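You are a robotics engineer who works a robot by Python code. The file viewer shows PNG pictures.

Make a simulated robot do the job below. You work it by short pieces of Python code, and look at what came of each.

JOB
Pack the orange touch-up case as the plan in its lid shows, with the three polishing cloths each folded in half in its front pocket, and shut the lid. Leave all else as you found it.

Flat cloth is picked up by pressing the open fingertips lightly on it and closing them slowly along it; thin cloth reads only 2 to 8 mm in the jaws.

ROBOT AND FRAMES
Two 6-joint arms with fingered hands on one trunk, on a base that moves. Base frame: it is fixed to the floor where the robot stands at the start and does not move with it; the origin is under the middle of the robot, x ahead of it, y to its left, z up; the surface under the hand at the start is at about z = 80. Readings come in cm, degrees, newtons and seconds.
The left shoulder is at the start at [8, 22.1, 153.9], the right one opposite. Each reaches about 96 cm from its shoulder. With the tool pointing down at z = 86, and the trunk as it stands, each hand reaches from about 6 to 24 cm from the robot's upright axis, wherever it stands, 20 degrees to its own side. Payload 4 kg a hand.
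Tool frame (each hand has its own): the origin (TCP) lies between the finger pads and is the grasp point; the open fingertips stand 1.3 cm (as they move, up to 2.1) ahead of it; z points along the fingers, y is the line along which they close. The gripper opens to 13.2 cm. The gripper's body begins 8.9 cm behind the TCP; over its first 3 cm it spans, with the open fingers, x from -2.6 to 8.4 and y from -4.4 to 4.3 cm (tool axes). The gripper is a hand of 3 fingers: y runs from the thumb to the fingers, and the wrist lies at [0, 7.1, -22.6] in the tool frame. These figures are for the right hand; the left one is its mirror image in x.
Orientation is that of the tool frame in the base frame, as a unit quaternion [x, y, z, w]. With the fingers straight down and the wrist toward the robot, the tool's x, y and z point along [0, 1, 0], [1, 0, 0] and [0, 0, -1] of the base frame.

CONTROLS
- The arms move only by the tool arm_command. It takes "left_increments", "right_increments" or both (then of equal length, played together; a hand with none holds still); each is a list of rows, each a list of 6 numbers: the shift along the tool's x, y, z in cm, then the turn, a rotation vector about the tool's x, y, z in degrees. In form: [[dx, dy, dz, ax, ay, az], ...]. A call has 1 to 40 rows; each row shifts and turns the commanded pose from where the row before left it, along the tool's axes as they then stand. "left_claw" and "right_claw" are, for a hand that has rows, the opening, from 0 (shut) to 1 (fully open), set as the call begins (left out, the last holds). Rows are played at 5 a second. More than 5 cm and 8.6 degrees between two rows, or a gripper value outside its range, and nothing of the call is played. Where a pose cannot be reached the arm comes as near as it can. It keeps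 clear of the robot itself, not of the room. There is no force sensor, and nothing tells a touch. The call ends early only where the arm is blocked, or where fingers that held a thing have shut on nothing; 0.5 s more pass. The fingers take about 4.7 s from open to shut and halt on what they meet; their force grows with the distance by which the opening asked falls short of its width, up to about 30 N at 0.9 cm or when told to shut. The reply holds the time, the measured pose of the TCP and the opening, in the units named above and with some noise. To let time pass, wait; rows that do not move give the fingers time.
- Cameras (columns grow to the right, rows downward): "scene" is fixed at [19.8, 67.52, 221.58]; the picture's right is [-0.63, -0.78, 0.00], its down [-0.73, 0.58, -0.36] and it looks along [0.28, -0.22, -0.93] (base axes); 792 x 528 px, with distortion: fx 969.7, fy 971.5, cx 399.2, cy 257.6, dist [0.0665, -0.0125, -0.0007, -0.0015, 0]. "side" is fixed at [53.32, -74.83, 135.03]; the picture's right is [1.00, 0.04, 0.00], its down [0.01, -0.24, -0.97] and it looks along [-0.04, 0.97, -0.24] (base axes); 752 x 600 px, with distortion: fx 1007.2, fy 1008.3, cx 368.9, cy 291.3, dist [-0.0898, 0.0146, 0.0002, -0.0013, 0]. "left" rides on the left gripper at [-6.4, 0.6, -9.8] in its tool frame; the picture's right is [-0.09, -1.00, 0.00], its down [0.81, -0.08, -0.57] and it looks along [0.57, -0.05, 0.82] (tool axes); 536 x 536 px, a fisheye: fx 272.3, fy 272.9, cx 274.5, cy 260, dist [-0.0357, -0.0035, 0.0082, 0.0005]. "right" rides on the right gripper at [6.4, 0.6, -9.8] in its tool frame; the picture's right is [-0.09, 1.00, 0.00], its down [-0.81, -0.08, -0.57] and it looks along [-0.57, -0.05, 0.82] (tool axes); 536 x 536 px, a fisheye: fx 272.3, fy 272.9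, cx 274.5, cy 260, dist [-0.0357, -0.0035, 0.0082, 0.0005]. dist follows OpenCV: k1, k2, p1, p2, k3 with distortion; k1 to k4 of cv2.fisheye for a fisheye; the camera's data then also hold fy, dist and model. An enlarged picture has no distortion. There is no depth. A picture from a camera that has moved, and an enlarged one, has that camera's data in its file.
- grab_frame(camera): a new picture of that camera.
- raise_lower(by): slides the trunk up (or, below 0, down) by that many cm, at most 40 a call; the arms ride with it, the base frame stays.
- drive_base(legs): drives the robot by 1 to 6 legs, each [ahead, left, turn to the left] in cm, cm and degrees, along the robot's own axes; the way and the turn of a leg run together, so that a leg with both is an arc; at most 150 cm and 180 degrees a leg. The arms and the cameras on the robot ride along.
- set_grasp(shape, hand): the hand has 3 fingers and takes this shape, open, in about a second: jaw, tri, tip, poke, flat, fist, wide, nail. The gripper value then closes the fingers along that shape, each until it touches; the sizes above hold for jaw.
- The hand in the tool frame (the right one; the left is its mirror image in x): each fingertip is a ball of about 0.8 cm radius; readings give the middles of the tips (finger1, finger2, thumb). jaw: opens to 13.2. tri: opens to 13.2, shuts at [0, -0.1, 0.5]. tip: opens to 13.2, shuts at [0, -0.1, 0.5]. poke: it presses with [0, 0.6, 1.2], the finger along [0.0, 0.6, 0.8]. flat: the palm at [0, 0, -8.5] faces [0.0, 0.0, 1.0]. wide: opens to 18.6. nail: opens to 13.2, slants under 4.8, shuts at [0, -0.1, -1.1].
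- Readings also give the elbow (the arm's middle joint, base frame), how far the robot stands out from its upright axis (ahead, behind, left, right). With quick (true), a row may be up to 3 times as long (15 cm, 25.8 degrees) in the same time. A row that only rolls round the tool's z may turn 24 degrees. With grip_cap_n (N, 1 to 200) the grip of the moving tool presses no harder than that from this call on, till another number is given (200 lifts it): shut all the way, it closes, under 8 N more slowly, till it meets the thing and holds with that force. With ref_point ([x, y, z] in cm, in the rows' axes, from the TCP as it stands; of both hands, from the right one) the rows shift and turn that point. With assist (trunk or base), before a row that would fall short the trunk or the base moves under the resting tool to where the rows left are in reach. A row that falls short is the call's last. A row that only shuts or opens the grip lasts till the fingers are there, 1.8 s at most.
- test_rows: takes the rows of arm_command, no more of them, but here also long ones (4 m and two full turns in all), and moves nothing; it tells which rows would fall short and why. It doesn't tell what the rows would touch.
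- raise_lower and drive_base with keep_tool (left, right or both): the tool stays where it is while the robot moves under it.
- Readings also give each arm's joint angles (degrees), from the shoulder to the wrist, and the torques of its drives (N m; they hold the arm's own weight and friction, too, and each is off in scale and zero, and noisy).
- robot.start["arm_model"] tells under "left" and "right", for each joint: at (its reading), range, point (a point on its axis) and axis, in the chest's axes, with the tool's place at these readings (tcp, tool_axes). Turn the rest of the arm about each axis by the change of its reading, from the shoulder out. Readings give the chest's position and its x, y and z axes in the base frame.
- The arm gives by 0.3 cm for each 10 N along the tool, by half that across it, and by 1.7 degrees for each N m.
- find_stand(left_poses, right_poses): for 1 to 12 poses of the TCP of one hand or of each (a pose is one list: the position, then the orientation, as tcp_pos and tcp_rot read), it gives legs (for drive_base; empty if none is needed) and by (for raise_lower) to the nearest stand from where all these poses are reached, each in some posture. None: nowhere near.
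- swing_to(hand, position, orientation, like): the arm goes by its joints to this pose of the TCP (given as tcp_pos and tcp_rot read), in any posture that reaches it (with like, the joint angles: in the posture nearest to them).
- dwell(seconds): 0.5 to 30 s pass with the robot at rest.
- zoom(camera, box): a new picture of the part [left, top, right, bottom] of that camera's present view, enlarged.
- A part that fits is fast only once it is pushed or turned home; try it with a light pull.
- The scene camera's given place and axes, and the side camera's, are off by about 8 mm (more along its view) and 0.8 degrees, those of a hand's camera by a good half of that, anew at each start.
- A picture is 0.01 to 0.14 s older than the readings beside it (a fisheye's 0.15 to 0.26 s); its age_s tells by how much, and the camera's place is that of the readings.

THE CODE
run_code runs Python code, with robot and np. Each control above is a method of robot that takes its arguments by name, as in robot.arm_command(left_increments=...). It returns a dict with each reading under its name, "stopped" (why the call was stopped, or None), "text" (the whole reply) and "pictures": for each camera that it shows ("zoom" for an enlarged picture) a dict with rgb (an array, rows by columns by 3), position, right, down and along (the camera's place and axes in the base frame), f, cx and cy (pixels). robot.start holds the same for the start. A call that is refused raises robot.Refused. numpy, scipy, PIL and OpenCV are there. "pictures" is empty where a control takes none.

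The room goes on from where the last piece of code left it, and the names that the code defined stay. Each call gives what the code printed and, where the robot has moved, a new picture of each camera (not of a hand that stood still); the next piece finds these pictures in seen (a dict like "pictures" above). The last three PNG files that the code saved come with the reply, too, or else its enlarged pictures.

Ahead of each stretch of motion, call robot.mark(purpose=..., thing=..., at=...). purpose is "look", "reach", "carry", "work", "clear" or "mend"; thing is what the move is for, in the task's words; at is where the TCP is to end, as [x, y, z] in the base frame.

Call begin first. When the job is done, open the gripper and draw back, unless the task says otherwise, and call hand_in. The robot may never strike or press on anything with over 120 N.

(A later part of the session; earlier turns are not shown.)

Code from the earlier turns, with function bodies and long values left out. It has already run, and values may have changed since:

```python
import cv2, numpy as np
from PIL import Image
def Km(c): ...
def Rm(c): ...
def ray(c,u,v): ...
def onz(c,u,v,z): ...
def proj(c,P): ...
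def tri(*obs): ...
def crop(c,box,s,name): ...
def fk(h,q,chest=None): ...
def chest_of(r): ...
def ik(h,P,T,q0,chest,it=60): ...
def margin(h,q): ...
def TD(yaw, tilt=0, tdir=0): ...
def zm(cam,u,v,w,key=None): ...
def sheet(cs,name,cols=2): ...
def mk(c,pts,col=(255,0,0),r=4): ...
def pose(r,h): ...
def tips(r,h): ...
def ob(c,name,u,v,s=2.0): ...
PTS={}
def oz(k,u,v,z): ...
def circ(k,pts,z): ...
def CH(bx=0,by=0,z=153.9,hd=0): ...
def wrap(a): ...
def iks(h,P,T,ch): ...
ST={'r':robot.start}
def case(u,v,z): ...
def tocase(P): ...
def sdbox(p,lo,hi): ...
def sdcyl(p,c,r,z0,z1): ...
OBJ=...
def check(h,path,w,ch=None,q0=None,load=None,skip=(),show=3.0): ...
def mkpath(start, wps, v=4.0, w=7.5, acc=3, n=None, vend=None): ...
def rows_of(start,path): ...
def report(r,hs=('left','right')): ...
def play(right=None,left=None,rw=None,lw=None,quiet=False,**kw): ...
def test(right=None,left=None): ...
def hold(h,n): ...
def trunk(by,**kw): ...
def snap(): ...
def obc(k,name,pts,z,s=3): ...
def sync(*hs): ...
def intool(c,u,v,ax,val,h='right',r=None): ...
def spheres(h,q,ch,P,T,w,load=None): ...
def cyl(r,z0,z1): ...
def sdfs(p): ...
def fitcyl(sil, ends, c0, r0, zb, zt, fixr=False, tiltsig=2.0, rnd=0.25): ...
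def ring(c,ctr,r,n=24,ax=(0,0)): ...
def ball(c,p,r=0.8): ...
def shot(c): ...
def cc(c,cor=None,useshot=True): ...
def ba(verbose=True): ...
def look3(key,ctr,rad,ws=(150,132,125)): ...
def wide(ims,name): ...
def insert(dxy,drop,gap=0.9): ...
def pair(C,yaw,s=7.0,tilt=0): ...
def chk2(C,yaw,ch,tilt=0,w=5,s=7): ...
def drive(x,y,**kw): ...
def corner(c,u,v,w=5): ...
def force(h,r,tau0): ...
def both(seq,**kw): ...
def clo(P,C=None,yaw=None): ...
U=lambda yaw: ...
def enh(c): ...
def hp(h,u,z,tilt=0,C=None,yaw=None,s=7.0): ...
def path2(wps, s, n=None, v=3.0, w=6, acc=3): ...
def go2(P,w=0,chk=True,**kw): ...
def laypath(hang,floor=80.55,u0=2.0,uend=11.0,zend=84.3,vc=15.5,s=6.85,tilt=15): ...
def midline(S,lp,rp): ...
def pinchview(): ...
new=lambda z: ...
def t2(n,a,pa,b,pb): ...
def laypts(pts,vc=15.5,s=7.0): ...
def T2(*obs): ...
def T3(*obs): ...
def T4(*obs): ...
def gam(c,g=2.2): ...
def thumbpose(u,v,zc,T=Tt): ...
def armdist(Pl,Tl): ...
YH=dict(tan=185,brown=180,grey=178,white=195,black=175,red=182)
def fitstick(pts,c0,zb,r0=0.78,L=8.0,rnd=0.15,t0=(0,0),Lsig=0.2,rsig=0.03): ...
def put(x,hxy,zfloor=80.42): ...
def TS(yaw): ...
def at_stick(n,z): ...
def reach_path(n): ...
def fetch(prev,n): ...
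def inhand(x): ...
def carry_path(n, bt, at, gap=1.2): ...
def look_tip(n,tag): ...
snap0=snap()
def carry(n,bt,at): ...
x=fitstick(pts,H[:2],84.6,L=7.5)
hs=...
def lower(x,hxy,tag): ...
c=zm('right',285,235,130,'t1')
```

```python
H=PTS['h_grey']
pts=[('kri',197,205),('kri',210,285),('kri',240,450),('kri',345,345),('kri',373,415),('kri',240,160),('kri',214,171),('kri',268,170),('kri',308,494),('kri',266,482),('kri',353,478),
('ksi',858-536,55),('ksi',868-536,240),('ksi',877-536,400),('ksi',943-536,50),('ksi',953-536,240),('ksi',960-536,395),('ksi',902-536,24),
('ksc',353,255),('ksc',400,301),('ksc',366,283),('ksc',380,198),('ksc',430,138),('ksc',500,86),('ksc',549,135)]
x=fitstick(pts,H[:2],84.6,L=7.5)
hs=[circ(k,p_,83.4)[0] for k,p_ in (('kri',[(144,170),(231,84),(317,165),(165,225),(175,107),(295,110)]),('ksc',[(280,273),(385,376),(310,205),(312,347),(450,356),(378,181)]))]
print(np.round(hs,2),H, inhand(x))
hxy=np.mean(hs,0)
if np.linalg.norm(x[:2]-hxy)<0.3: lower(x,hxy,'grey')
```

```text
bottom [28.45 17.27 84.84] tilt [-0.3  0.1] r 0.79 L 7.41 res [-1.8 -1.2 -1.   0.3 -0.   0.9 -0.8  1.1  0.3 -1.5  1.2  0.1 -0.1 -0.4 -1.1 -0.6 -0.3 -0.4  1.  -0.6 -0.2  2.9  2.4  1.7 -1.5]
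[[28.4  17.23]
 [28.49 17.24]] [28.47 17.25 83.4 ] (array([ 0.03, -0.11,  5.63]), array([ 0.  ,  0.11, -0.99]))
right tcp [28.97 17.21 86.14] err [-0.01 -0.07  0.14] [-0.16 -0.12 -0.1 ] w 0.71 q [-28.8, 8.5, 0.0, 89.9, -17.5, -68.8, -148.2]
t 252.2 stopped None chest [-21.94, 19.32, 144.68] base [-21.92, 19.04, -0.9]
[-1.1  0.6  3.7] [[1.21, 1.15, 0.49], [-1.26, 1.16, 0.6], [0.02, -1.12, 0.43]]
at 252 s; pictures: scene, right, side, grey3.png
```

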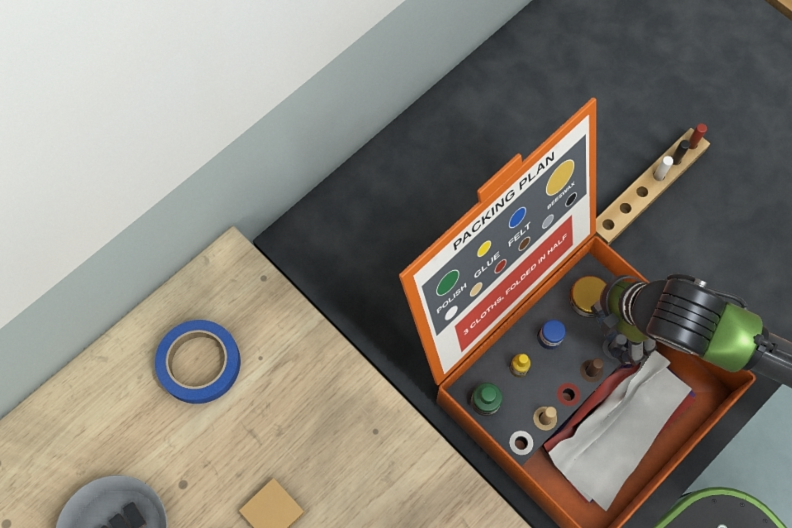

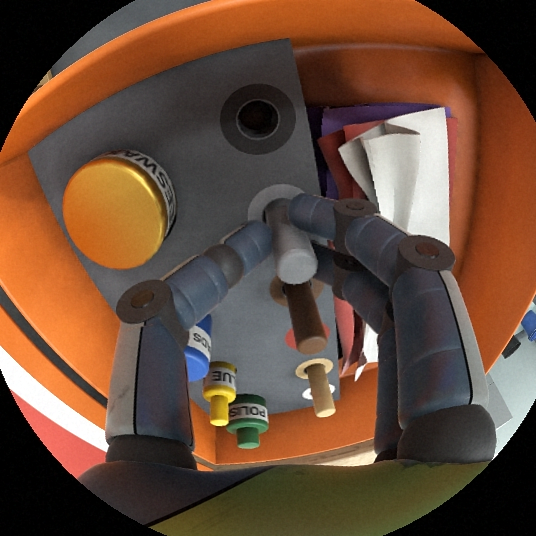

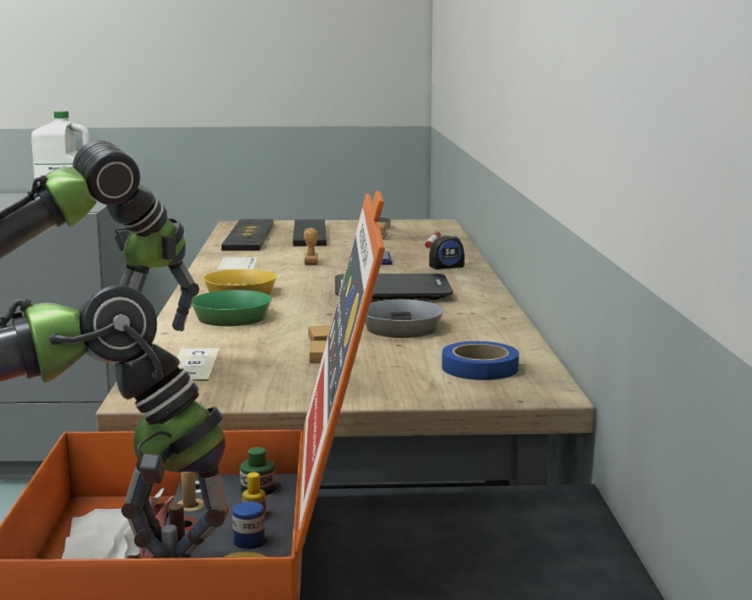

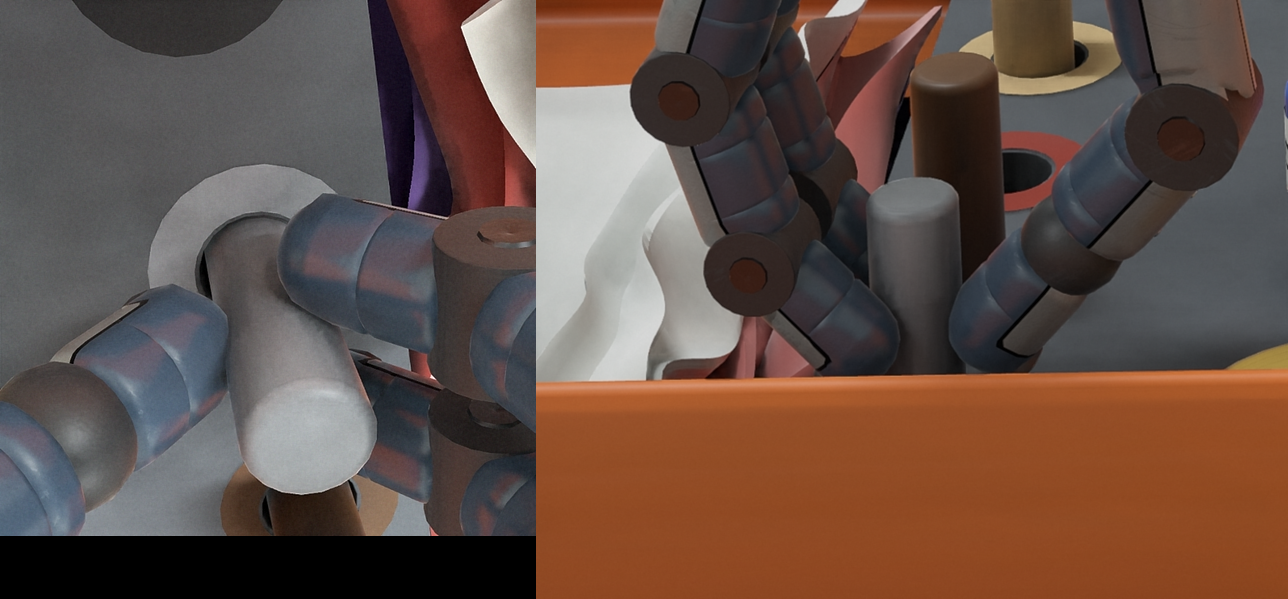

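```python
for yaw in (190,195,200,205):
    T=TD(yaw,6,yaw); P=np.r_[PTS['h_white'][:2],80.42]-T@np.array([0.03,-0.1,5.7])
    for w_ in (0.8,2.4): check('right',[(P+[0,0,dz],T) for dz in (0,1,2,3,4.5)],w_,show=1.5,skip=('foam','table'))
r=fetch('grey','white')
c=zm('right',285,235,130,'t1'); Image.fromarray(c['rgb']).save('t3.png')
```

```text
right 5 rows; ik err 0.01 margin 31 at 4 max dq 2.5 end q [ -48.   26.    0.   71.  -21.  -71. -141.] {'walls': (0.3, 'finger', 0), 'polishcap': (1.2, 'finger', 0)}
right 5 rows; ik err 0.01 margin 31 at 4 max dq 2.5 end q [ -48.   26.    0.   71.  -21.  -71. -141.] {'walls': (0.4, 'finger', 3), 'polish': (1.1, 'finger', 0), 'polishcap': (0.9, 'finger', 0)}
right 5 rows; ik err 0.01 margin 25 at 4 max dq 2.5 end q [ -47.   26.    0.   72.  -18.  -69. -147.] {'walls': (0.4, 'finger', 0), 'polishcap': (1.4, 'finger', 0)}
right 5 rows; ik err 0.01 margin 25 at 4 max dq 2.5 end q [ -47.   26.    0.   72.  -18.  -69. -147.] {'walls': (0.3, 'finger', 0), 'polish': (1.3, 'finger', 0), 'polishcap': (1.1, 'finger', 0)}
right 5 rows; ik err 0.01 margin 20 at 4 max dq 2.4 end q [ -47.   26.    0.   72.  -15.  -68. -152.] {'walls': (-0.0, 'finger', 0)}
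right 5 rows; ik err 0.01 margin 20 at 4 max dq 2.4 end q [ -47.   26.    0.   72.  -15.  -68. -152.] {'walls': (-0.1, 'finger', 0), 'polish': (1.4, 'finger', 0), 'polishcap': (1.4, 'finger', 0)}
right 5 rows; ik err 0.01 margin 14 at 4 max dq 2.4 end q [ -47.   26.    0.   73.  -12.  -67. -158.] {'walls': (-0.4, 'finger', 0)}
right 5 rows; ik err 0.01 margin 14 at 4 max dq 2.4 end q [ -47.   26.    0.   73.  -12.  -67. -158.] {'walls': (-0.4, 'finger', 0)}
right 18 rows; ik err 0.01 margin 16 at 12 max dq 5.7 end q [   2.   27.    0.   63.  -15.  -58. -153.] {}
right tcp [44.63 -8.07 86.51] err [ 0.03 -0.11  0.03] [-0.23 -0.3   0.16] w 2.79 q [1.9, 26.0, 0.0, 65.4, -14.8, -58.4, -154.2]
t 257.5 stopped None chest [-21.83, 19.24, 144.67] base [-21.92, 19.04, -0.9]
right tcp [44.57 -8.07 86.51] err [-0.03 -0.11  0.03] [-0.19 -0.14  0.16] w 0.71 q [1.9, 25.9, 0.0, 65.6, -14.8, -58.4, -154.2]
t 259.1 stopped None chest [-21.83, 19.24, 144.67] base [-21.92, 19.04, -0.9]
[[1.17, 1.2, 0.44], [-1.2, 1.16, 0.54], [-0.05, -1.18, 0.37]]
at 259 s; pictures: scene, right, side, t3.png
```

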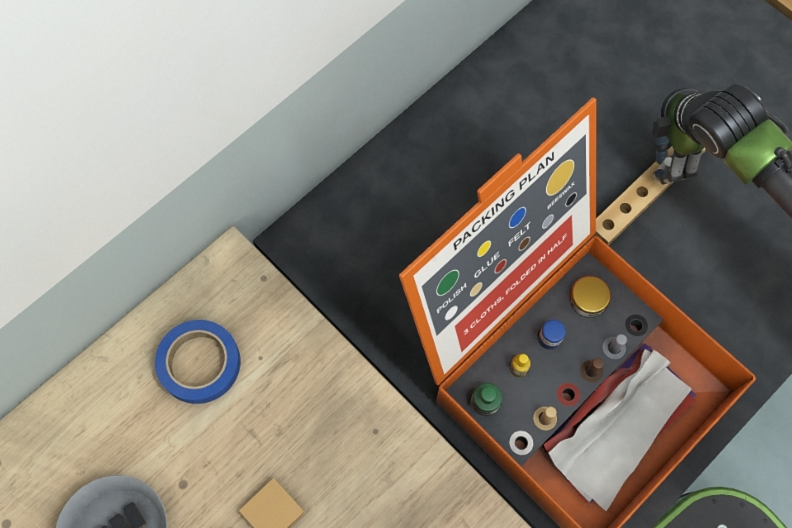

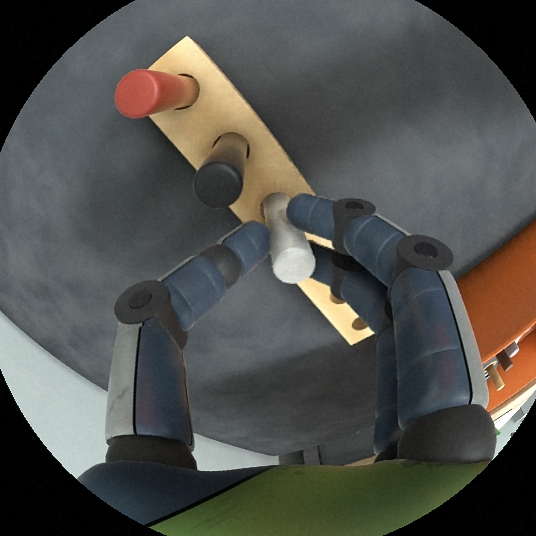

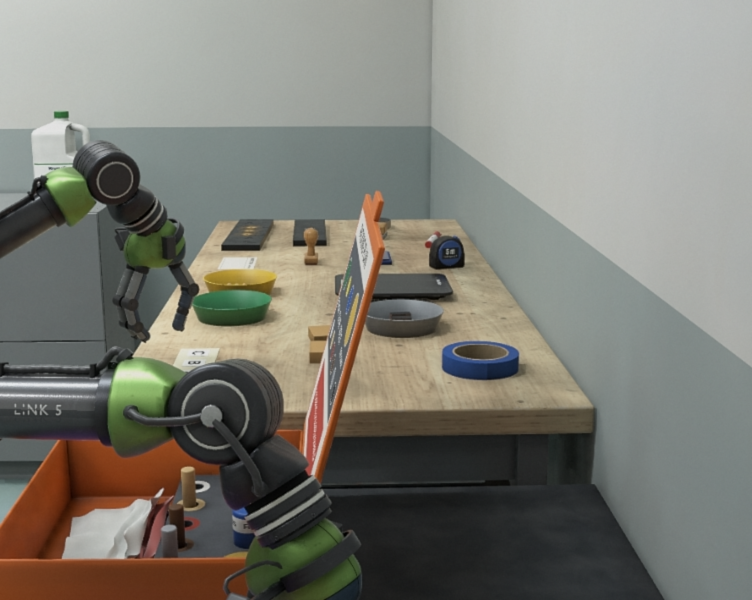

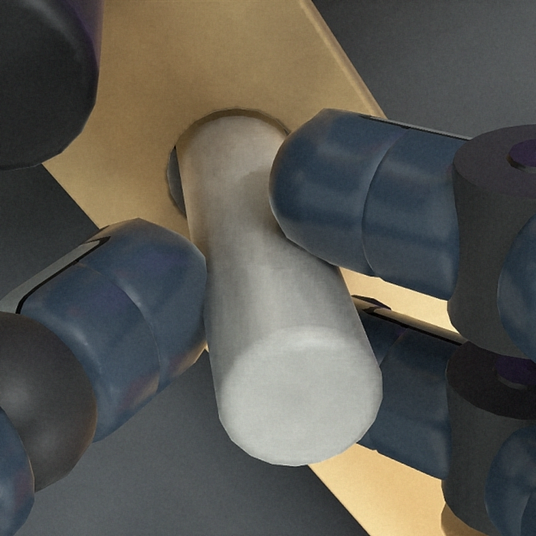

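```python
YH['white']=192.5
r=carry('white',[0.05,-0.08,5.78],[0,0.085,-1])
```

```text
right 20 rows; ik err 0.00 margin 5 at 5 max dq 8.6 end q [ -48.   25.    0.   72.  -20.  -69. -143.] {'walls': (0.6, 'finger', 19), 'foam': (1.2, 'load', 19)}
right tcp [27.12 37.28 90.38] err [-0.07 -0.01 -0.01] [-0.38  0.07 -0.22] w 0.68 q [-48.0, 24.7, 0.0, 73.9, -20.5, -69.9, -143.3]
t 264.2 stopped None chest [-21.9, 19.41, 144.67] base [-21.92, 19.04, -0.9]
[[1.21, 1.09, 0.5], [-1.2, 1.16, 0.54], [-0.05, -1.18, 0.37]]
at 264 s; pictures: scene, right, side, white1.png, white2.png
```

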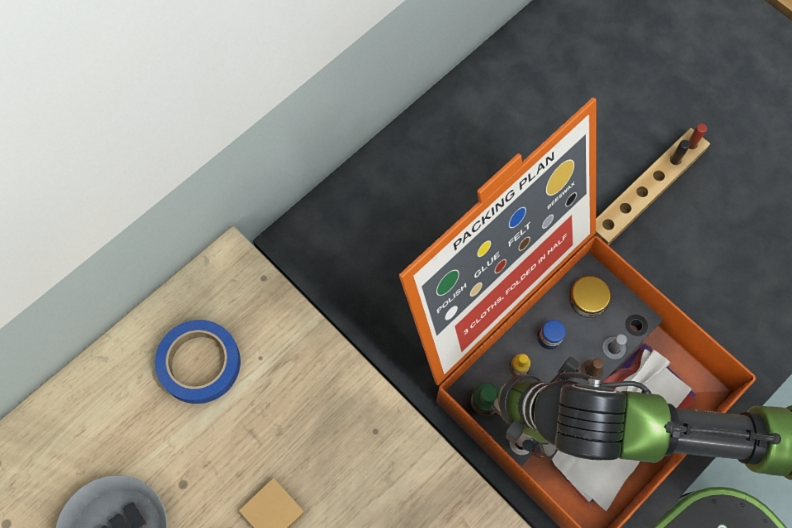

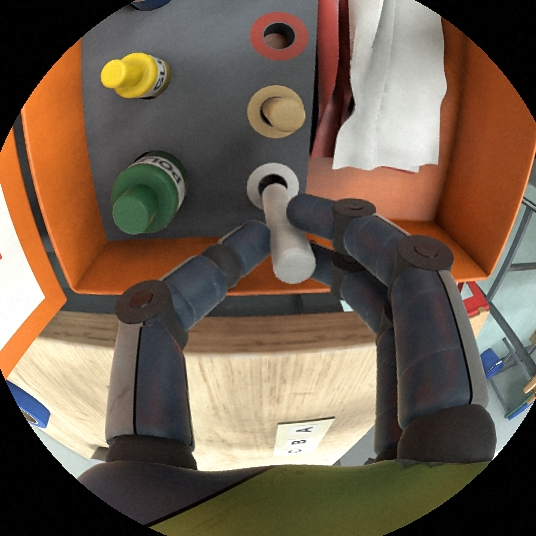

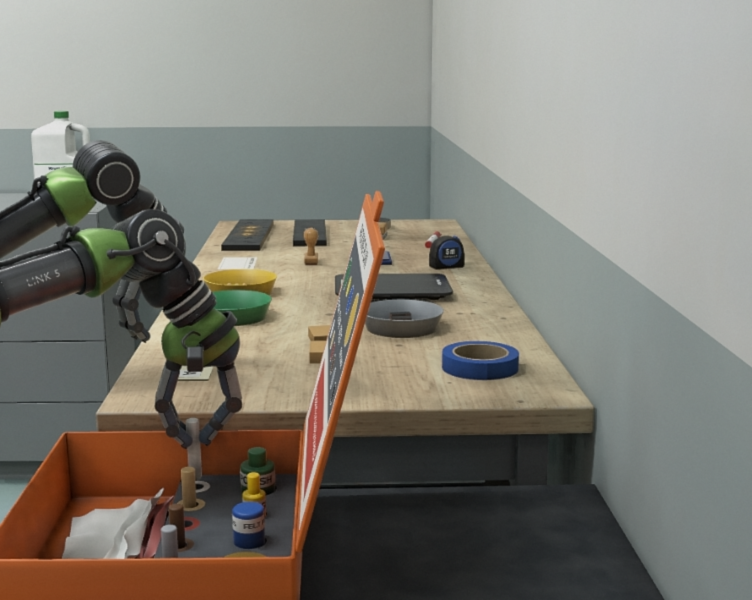

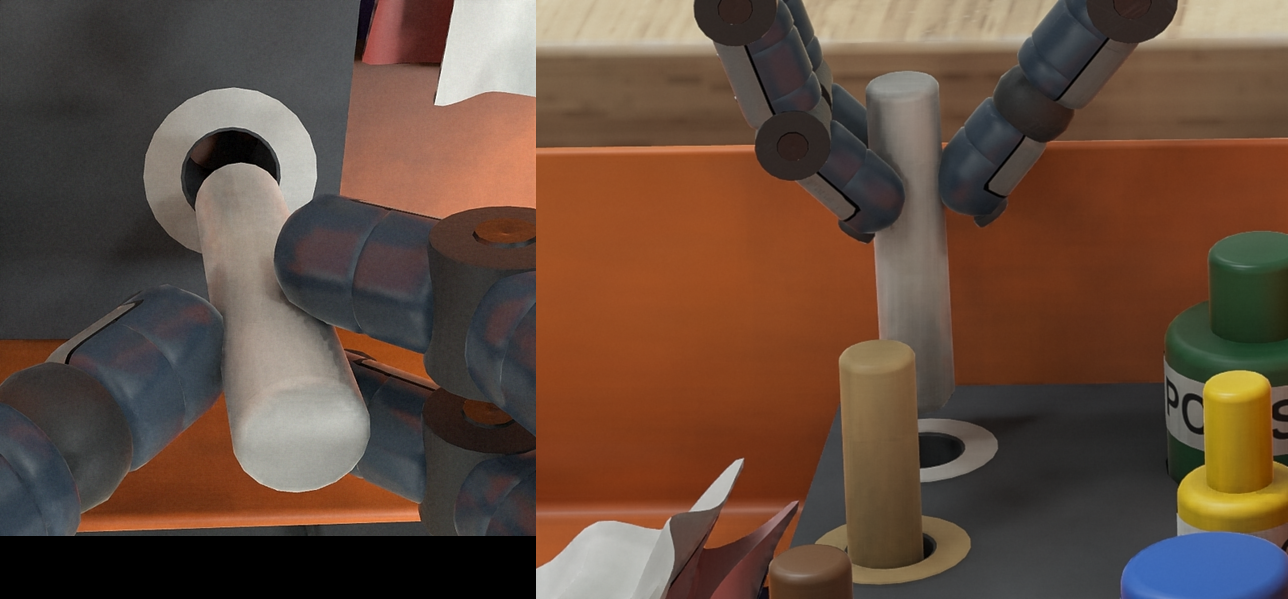

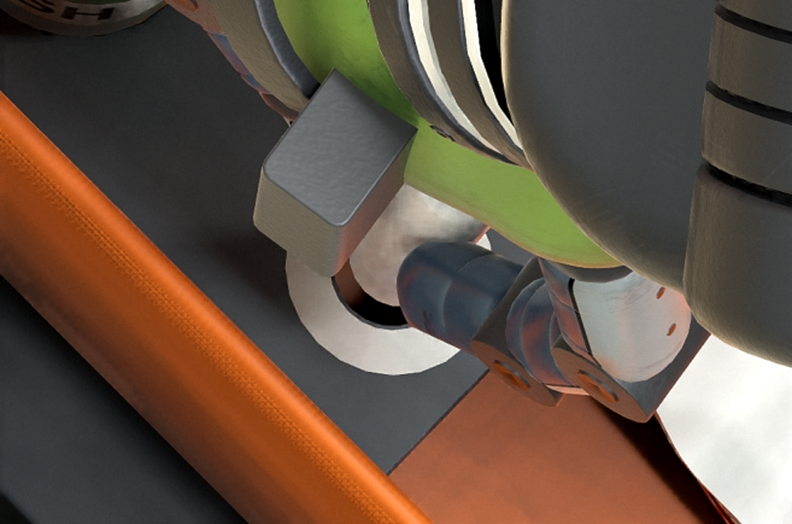

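```python
H=PTS['h_white']
pts=[('kri',195,208),('kri',207,285),('kri',234,450),('kri',340,345),('kri',365,410),('kri',238,163),('kri',212,174),('kri',266,173),('kri',301,492),('kri',259,480),('kri',346,476),
('ksi',866-536,100),('ksi',875-536,250),('ksi',879-536,335),('ksi',939-536,95),('ksi',947-536,250),('ksi',955-536,385),('ksi',903-536,71),('ksi',925-536,410),
('ksc',350,262),('ksc',395,306),('ksc',362,288)]
x=fitstick(pts,H[:2],84.6,L=7.5)
hs=[circ(k,p_,83.4)[0] for k,p_ in (('kri',[(144,174),(231,87),(317,168),(165,229),(175,110),(295,113)]),('ksc',[(286,272),(392,375),(318,345),(455,356),(487,235)]))]
print(np.round(hs,2),H, inhand(x))
hxy=np.mean(hs,0)
if np.linalg.norm(x[:2]-hxy)<0.3:
    check('right',put(x,hxy,80.5),0.8,show=1.5,skip=('foam','table','white'))
    put.__defaults__=(80.5,); lower(x,hxy,'white')
```

```text
bottom [26.76 37.24 84.62] tilt [-1.   0.1] r 0.78 L 7.46 res [-0.6 -0.   0.4  0.4  0.1 -0.4 -1.5 -0.1  0.2 -0.7  0.8  0.1 -0.1  0.7  0.8  0.4  0.7 -0.3  1.   0.5 -1.3 -0.6]
[[26.74 37.19]
 [26.79 37.16]] [26.8  37.15 83.39] (array([-0.07, -0.14,  5.77]), array([ 0.  ,  0.1 , -0.99]))
right 8 rows; ik err 0.01 margin 28 at 0 max dq 1.5 end q [ -47.   26.    0.   65.  -20.  -63. -141.] {'walls': (0.4, 'finger', 1), 'polishcap': (1.3, 'finger', 7)}
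right tcp [27.23 37.17 86.24] err [-0.07 -0.05 -0.02] [-0.   -0.16 -0.15] w 0.71 q [-47.5, 25.1, 0.0, 66.6, -20.5, -63.4, -141.2]
t 266.2 stopped None chest [-21.89, 19.39, 144.67] base [-21.92, 19.04, -0.9]
[ 0.6 -0.2  0.3] [[1.21, 1.09, 0.5], [-1.2, 1.16, 0.54], [-0.05, -1.18, 0.37]]
at 266 s; pictures: scene, right, side, white3.png
```

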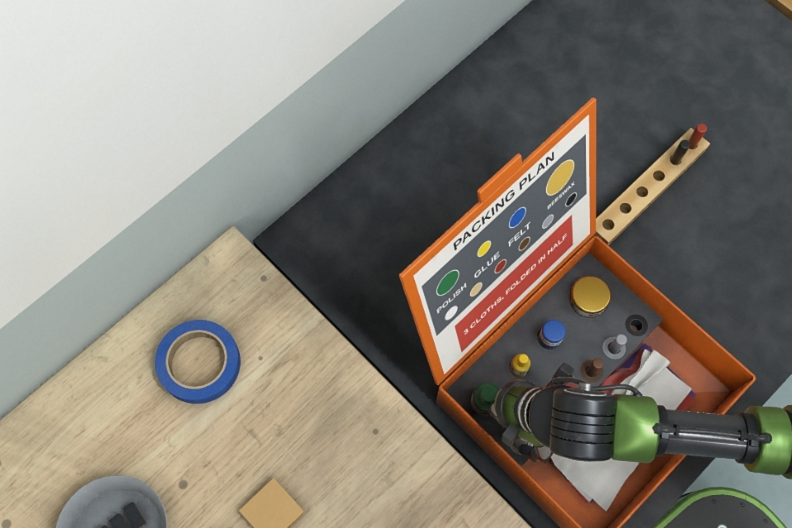

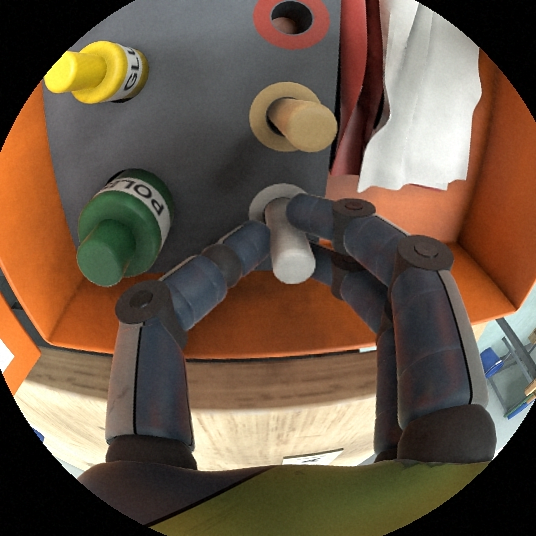

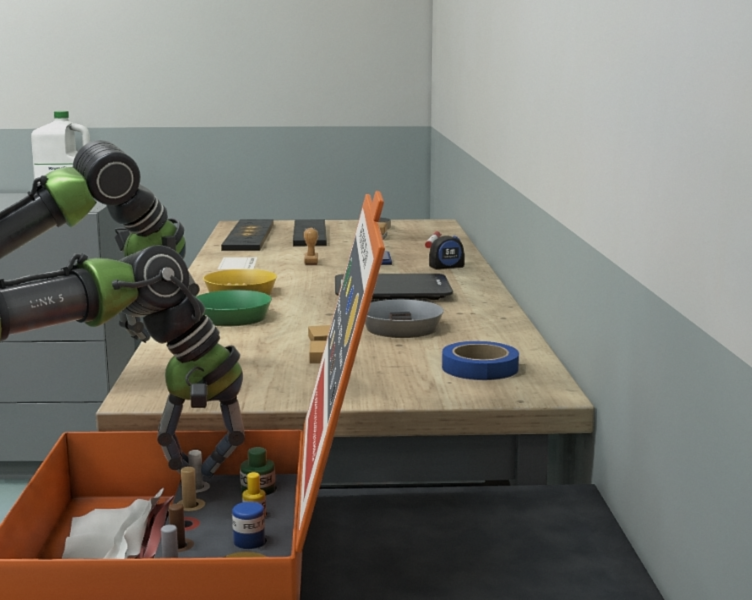

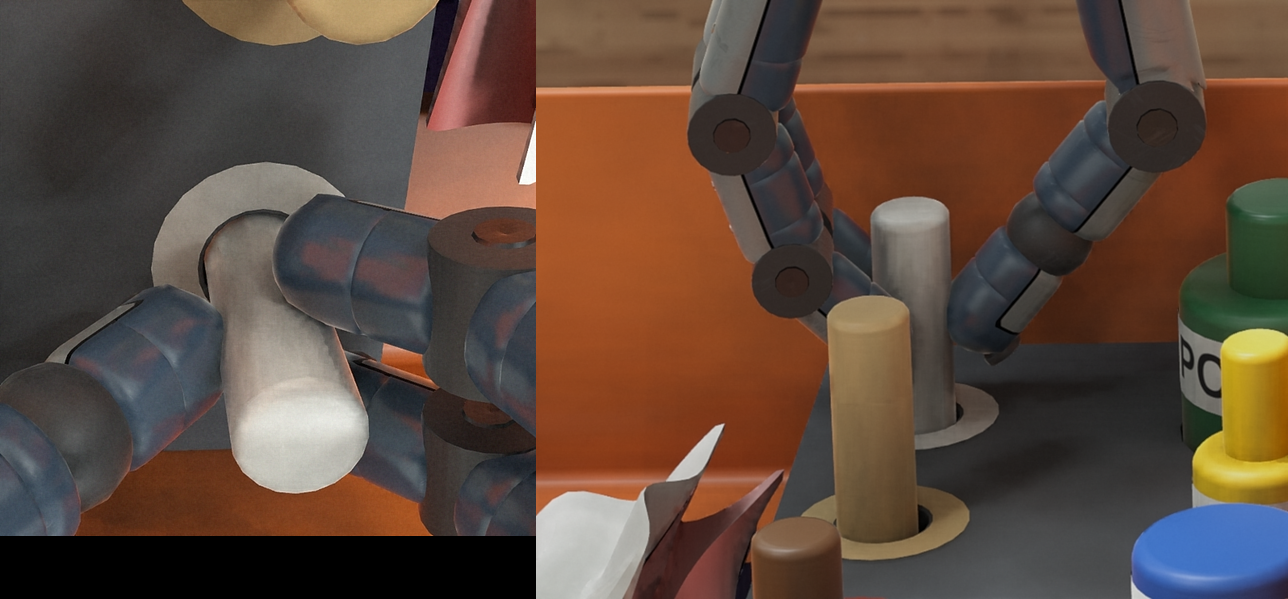

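```python
def fetch(prev,n,w=2.6):
    OBJ[prev]=(tuple(PTS['h_'+prev][:2]),0.78,88.0)
    p=reach_path(n); check('right',p,w,show=1.5,skip=(prev,n))
    robot.mark(purpose='clear',thing=prev+' stick',at=[float(v) for v in p[2][0]])
    r=play(hold('right',1),rw=w,grip_cap_n=20,quiet=True)
    robot.mark(purpose='reach',thing=n+' stick',at=[float(v) for v in p[-1][0]])
    r=play(p)
    if r['stopped']: return r
    r=play(hold('right',1),rw=0,grip_cap_n=6); print(r['right_fingertips'])
    return r
Q=check('right',reach_path('black'),2.6,show=1.5,skip=('white','black'))
if min(margin('right',q) for q in Q)>3:
    r=fetch('white','black')
    c=zm('right',285,235,130,'t1'); Image.fromarray(c['rgb']).save('t4.png')
```

```text
right 24 rows; ik err 0.01 margin 16 at 18 max dq 5.8 end q [   6.   29.    0.   61.  -15.  -57. -153.] {'walls': (0.6, 'finger', 1), 'polish': (1.4, 'finger', 0), 'polishcap': (1.3, 'finger', 0)}
right 24 rows; ik err 0.01 margin 16 at 18 max dq 5.8 end q [   6.   29.    0.   61.  -15.  -57. -153.] {'walls': (0.6, 'finger', 1), 'polish': (1.4, 'finger', 0), 'polishcap': (1.3, 'finger', 0)}
right tcp [ 44.94 -12.07  86.51] err [-0.01 -0.09  0.03] [-0.04  0.11  0.14] w 2.48 q [5.8, 27.7, 0.0, 62.7, -15.0, -57.8, -153.6]
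t 272.5 stopped None chest [-21.83, 19.23, 144.67] base [-21.92, 19.04, -0.9]
right tcp [ 44.96 -12.07  86.49] err [ 0.01 -0.09  0.01] [0.01 0.01 0.08] w 0.68 q [5.8, 27.7, 0.0, 62.6, -15.0, -57.7, -153.6]
t 273.8 stopped None chest [-21.82, 19.23, 144.67] base [-21.92, 19.04, -0.9]
[[1.23, 1.21, 0.43], [-1.31, 1.15, 0.59], [0.04, -1.08, 0.41]]
at 274 s; pictures: scene, right, side, t4.png
```

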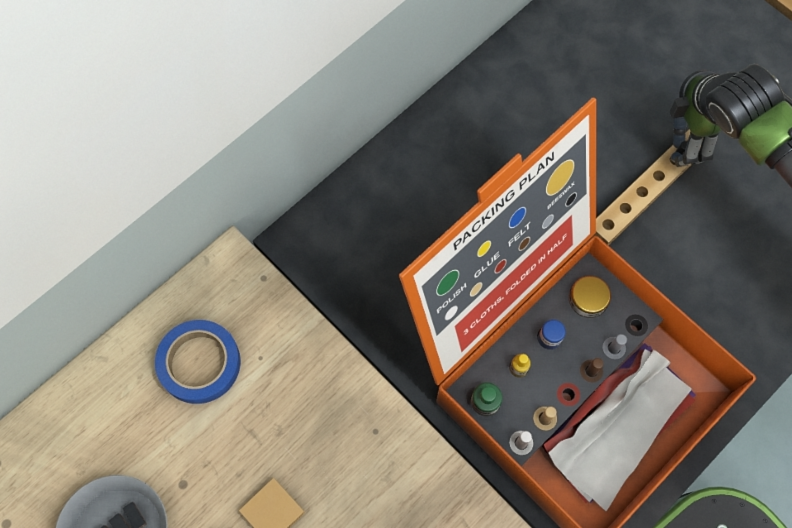

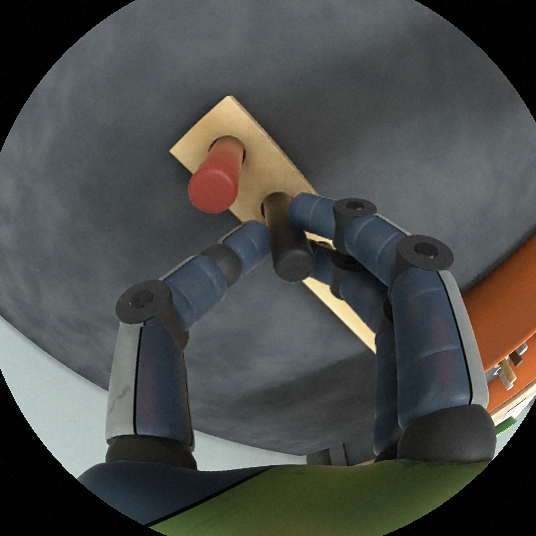

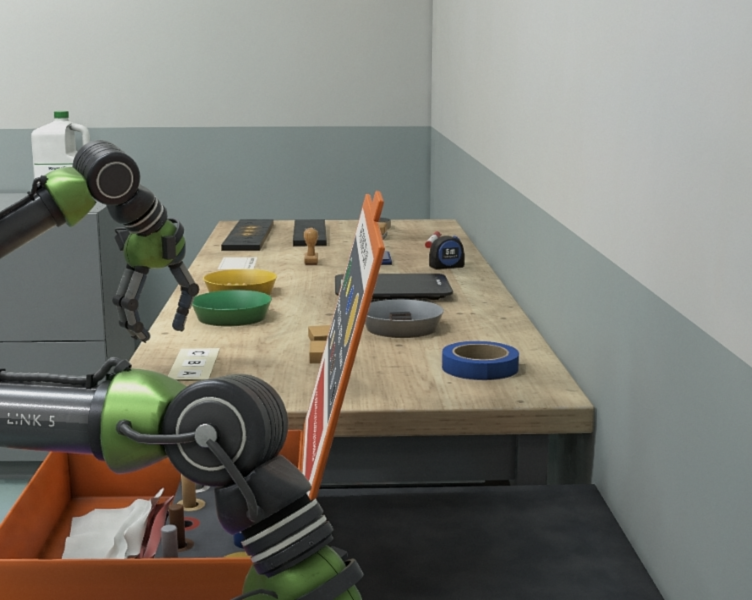

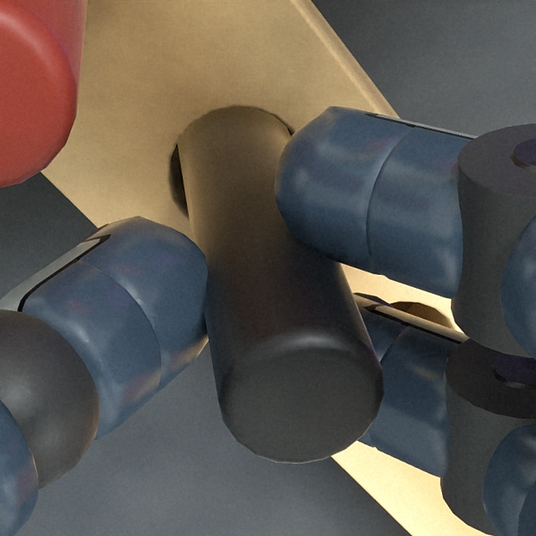

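```python
bt=np.array([0.05,-0.06,5.77]); at=np.array([0,0.085,-1]); at/=np.linalg.norm(at)
p=carry_path('black',bt,at); print(np.array([x[0] for x in p]).round(1))
LOAD=[(*(bt+at*s),0.85) for s in (0.8,2,3.5,5,6.7)]
Q=check('right',p[3:],0.9,load=LOAD,skip=('black',),show=2.5)
T=p[-1][1]; check('right',[(p[-1][0]+[0,0,dz],T) for dz in (-4.2,-3,-2,-1)],2.6,show=2,skip=('foam','table'));
```

```text
[[ 44.9 -12.   86.9]
 [ 44.9 -12.   87.8]
 [ 44.9 -12.   89.2]
 [ 44.9 -12.   91.1]
 [ 44.5 -12.   93.3]
 [ 42.7 -11.5  95.8]
 [ 40.4  -9.5  96.8]
 [ 38.2  -7.1  97.3]
 [ 36.5  -4.4  97.3]
 [ 35.2  -1.5  97.4]
 [ 34.    1.6  97.4]
 [ 32.9   4.6  97.4]
 [ 31.6   7.6  97.4]
 [ 30.3  10.4  96.8]
 [ 29.4  12.1  94.5]
 [ 29.4  12.3  92.2]
 [ 29.3  12.3  90.8]
 [ 29.3  12.3  90.4]]
right 15 rows; ik err 0.00 margin 11 at 5 max dq 8.0 end q [ -23.    7.    0.   99.  -16.  -74. -153.] {'walls': (2.0, 'finger', 14), 'foam': (1.2, 'load', 14)}
right 4 rows; ik err 0.00 margin 20 at 3 max dq 1.9 end q [ -23.    6.    0.   98.  -16.  -73. -152.] {'walls': (1.7, 'finger', 0), 'wax': (1.8, 'finger', 0)}
at 274 s; pictures: none, as the robot has not moved
```

```python
r=carry('black',bt,at)
```

```text
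right 15 rows; ik err 0.00 margin 11 at 5 max dq 8.0 end q [ -23.    7.    0.   99.  -16.  -74. -153.] {'foam': (1.2, 'load', 14)}
right tcp [29.34 12.22 90.43] err [-0.01 -0.06  0.06] [-0.14 -0.23 -0.02] w 0.54 q [-23.1, 5.9, 0.0, 100.1, -16.0, -74.3, -152.9]
t 277.9 stopped None chest [-21.92, 19.31, 144.67] base [-21.92, 19.04, -0.9]
[[1.23, 1.21, 0.43], [-1.24, 1.08, 0.6], [0.08, -1.26, 0.4]]
at 278 s; pictures: scene, right, side, black1.png, black2.png
```

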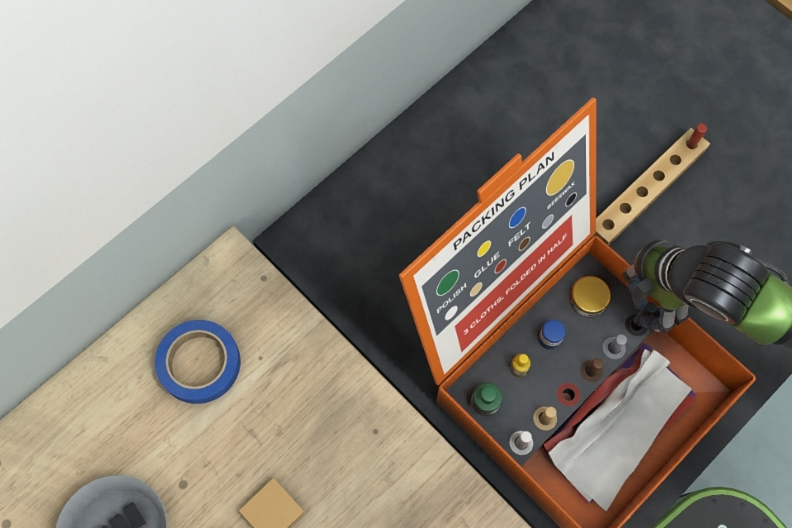

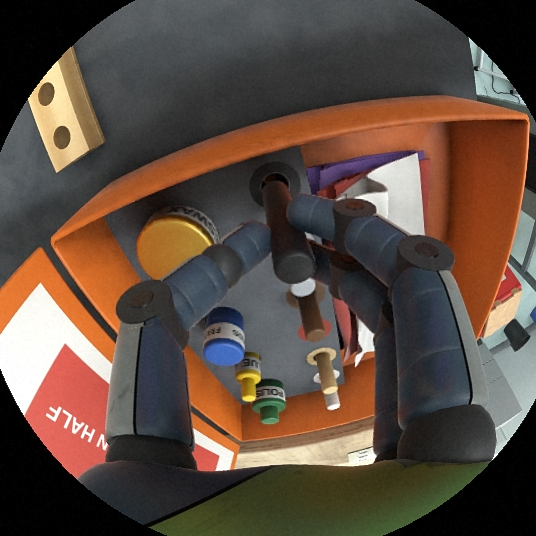

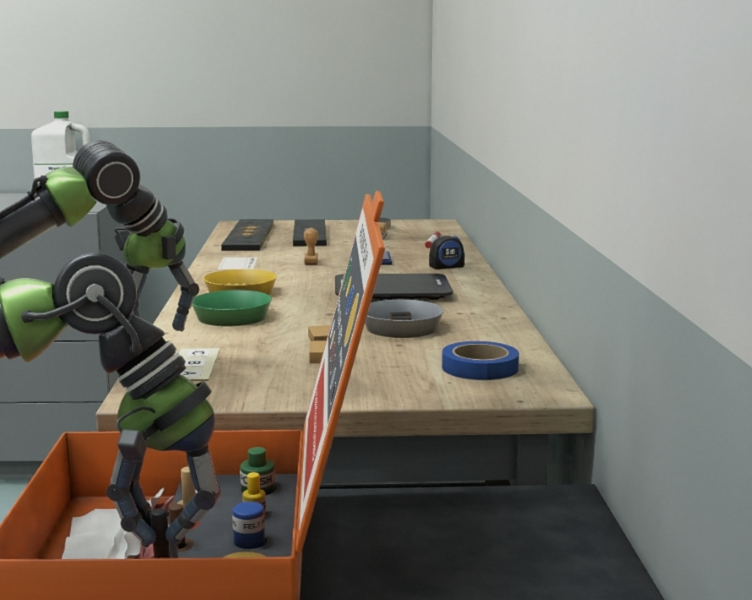

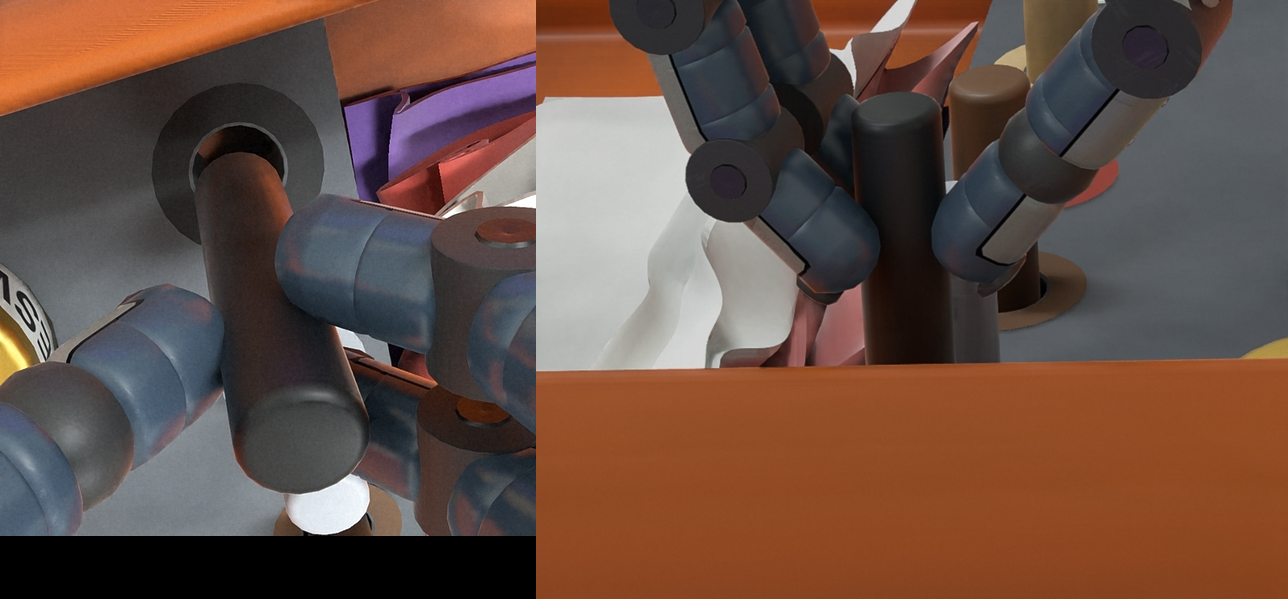

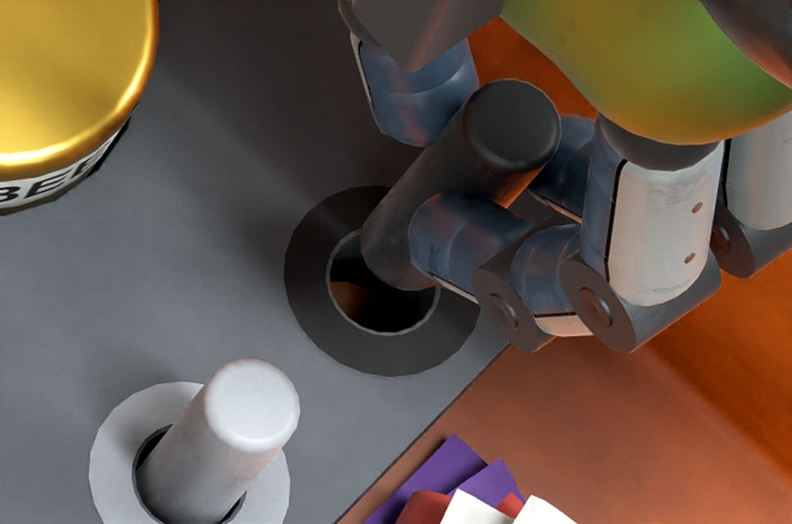

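```python
H=PTS['h_black']
pts=[('kri',195,200),('kri',208,285),('kri',234,450),('kri',340,345),('kri',366,412),('kri',238,153),('kri',212,164),('kri',266,163),('kri',301,493),('kri',259,481),('kri',346,477),
('ksi',854-536,130),('ksi',865-536,350),('ksi',942-536,125),('ksi',953-536,350),('ksi',898-536,92),
('ksc',361,245),('ksc',408,291),('ksc',374,274),('ksc',390,190),('ksc',440,133),('ksc',510,79),('ksc',561,128)]
x=fitstick(pts,H[:2],84.6,L=7.5)
hs=[circ(k,p_,83.4)[0] for k,p_ in (('kri',[(152,170),(238,83),(324,163),(172,224),(182,106),(302,108)]),('ksc',[(284,277),(389,377),(314,209),(316,350),(450,358),(380,185)]))]
print(np.round(hs,2),H, inhand(x))
hxy=np.mean(hs,0)
if np.linalg.norm(x[:2]-hxy)<0.4:
    check('right',put(x,hxy),0.8,show=1.5,skip=('foam','table','black'))
    lower(x,hxy,'black')
```

```text
bottom [28.98 12.1  84.76] tilt [-0.9  1.4] r 0.78 L 7.43 res [-0.9 -0.8 -0.7  0.3  0.6  0.6 -0.7  0.4  0.1 -1.4  0.9 -0.9  0.2 -0.3 -1.1 -0.1  0.7 -0.5 -0.2  2.1  1.6  1.2 -1. ]
[[28.83 12.2 ]
 [28.91 12.27]] [28.92 12.27 83.4 ] (array([ 0.14, -0.11,  5.68]), array([-0.02,  0.1 , -0.99]))
right 8 rows; ik err 0.01 margin 19 at 0 max dq 1.3 end q [ -22.    6.    0.   92.  -15.  -68. -152.] {}
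right tcp [29.36 12.22 86.2 ] err [ 0.03 -0.06  0.09] [-0.3  -0.27  0.09] w 0.58 q [-22.3, 5.5, 0.0, 93.7, -14.7, -67.8, -151.7]
t 279.8 stopped None chest [-21.93, 19.3, 144.67] base [-21.92, 19.04, -0.9]
[-1.9  0.1  2.8] [[1.23, 1.21, 0.43], [-1.24, 1.08, 0.6], [0.08, -1.26, 0.4]]
at 280 s; pictures: scene, right, side, black3.png
```

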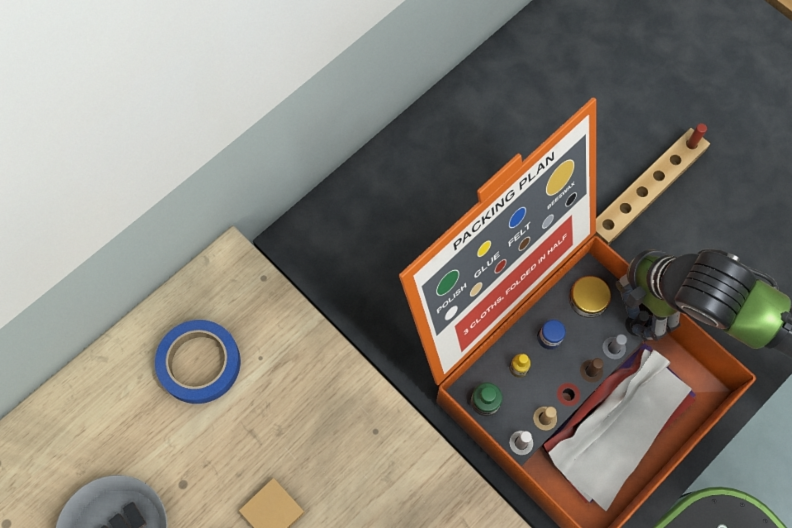

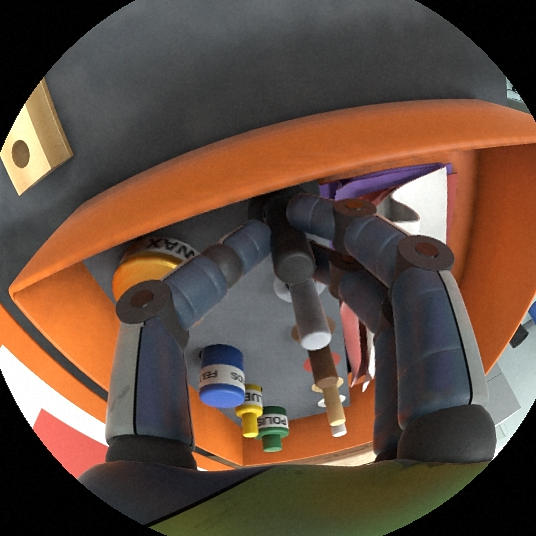

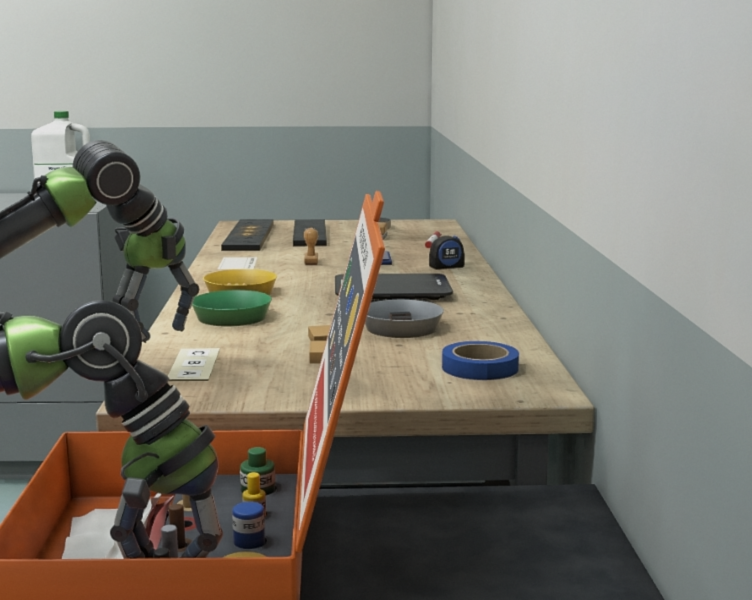

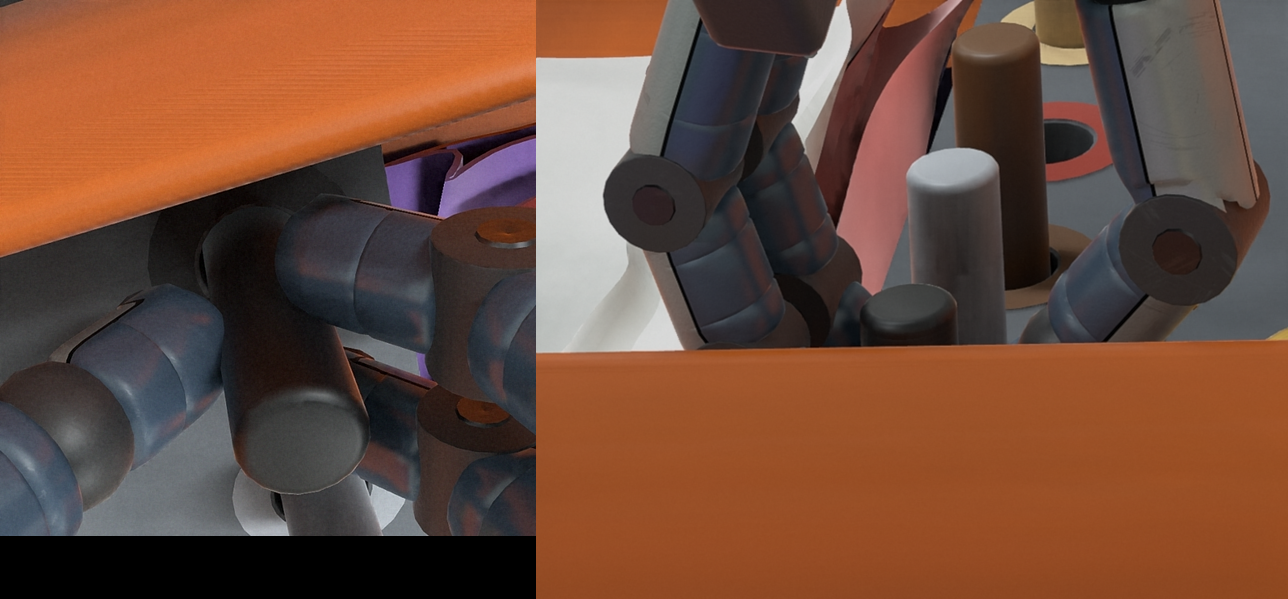

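```python
p=reach_path('red'); print(np.array([x[0] for x in p]).round(1)[:8])
Q=check('right',p,2.6,show=2.5,skip=('red','black'))
ch=chest_of(ST['r']); dmin=min((sdfs(s[0])['walls']-s[1]).min() for s in [spheres('right',q,ch,P,T,2.6) for q,(P,T) in zip(Q,p)])
print(dmin)
if dmin>1.0 and min(margin('right',q) for q in Q)>3:
    r=fetch('black','red')
    c=zm('right',285,235,130,'t1'); Image.fromarray(c['rgb']).save('t5.png')
```

```text
[[29.3 12.3 86.7]
 [29.3 12.3 88.1]
 [29.3 12.3 90.1]
 [30.1 11.  92.1]
 [31.8  7.9 93.8]
 [33.7  4.5 94.4]
 [35.6  1.  94.5]
 [37.6 -2.5 94.5]]
right 18 rows; ik err 0.01 margin 17 at 4 max dq 6.7 end q [   9.   31.    0.   57.  -16.  -56. -152.] {'walls': (1.8, 'finger', 0), 'foam': (1.8, 'finger', 0), 'grey': (2.1, 'finger', 0), 'wax': (2.1, 'finger', 0)}
1.806020609764595
right 18 rows; ik err 0.01 margin 17 at 4 max dq 6.7 end q [   9.   31.    0.   57.  -16.  -56. -152.] {}
right tcp [ 45.37 -16.1   86.54] err [ 0.09 -0.1   0.06] [-0.01 -0.11  0.13] w 2.58 q [9.5, 29.9, 0.0, 59.2, -15.4, -56.4, -152.8]
t 284.9 stopped None chest [-21.82, 19.22, 144.67] base [-21.92, 19.04, -0.9]
right tcp [ 45.34 -16.11  86.53] err [ 0.06 -0.11  0.05] [-0.01 -0.11  0.13] w 0.65 q [9.5, 29.8, 0.0, 59.3, -15.4, -56.4, -152.8]
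t 286.4 stopped None chest [-21.82, 19.22, 144.67] base [-21.92, 19.04, -0.9]
[[1.21, 1.23, 0.49], [-1.15, 1.44, 0.5], [0.0, -1.04, 0.33]]
at 286 s; pictures: scene, right, side, t5.png
```

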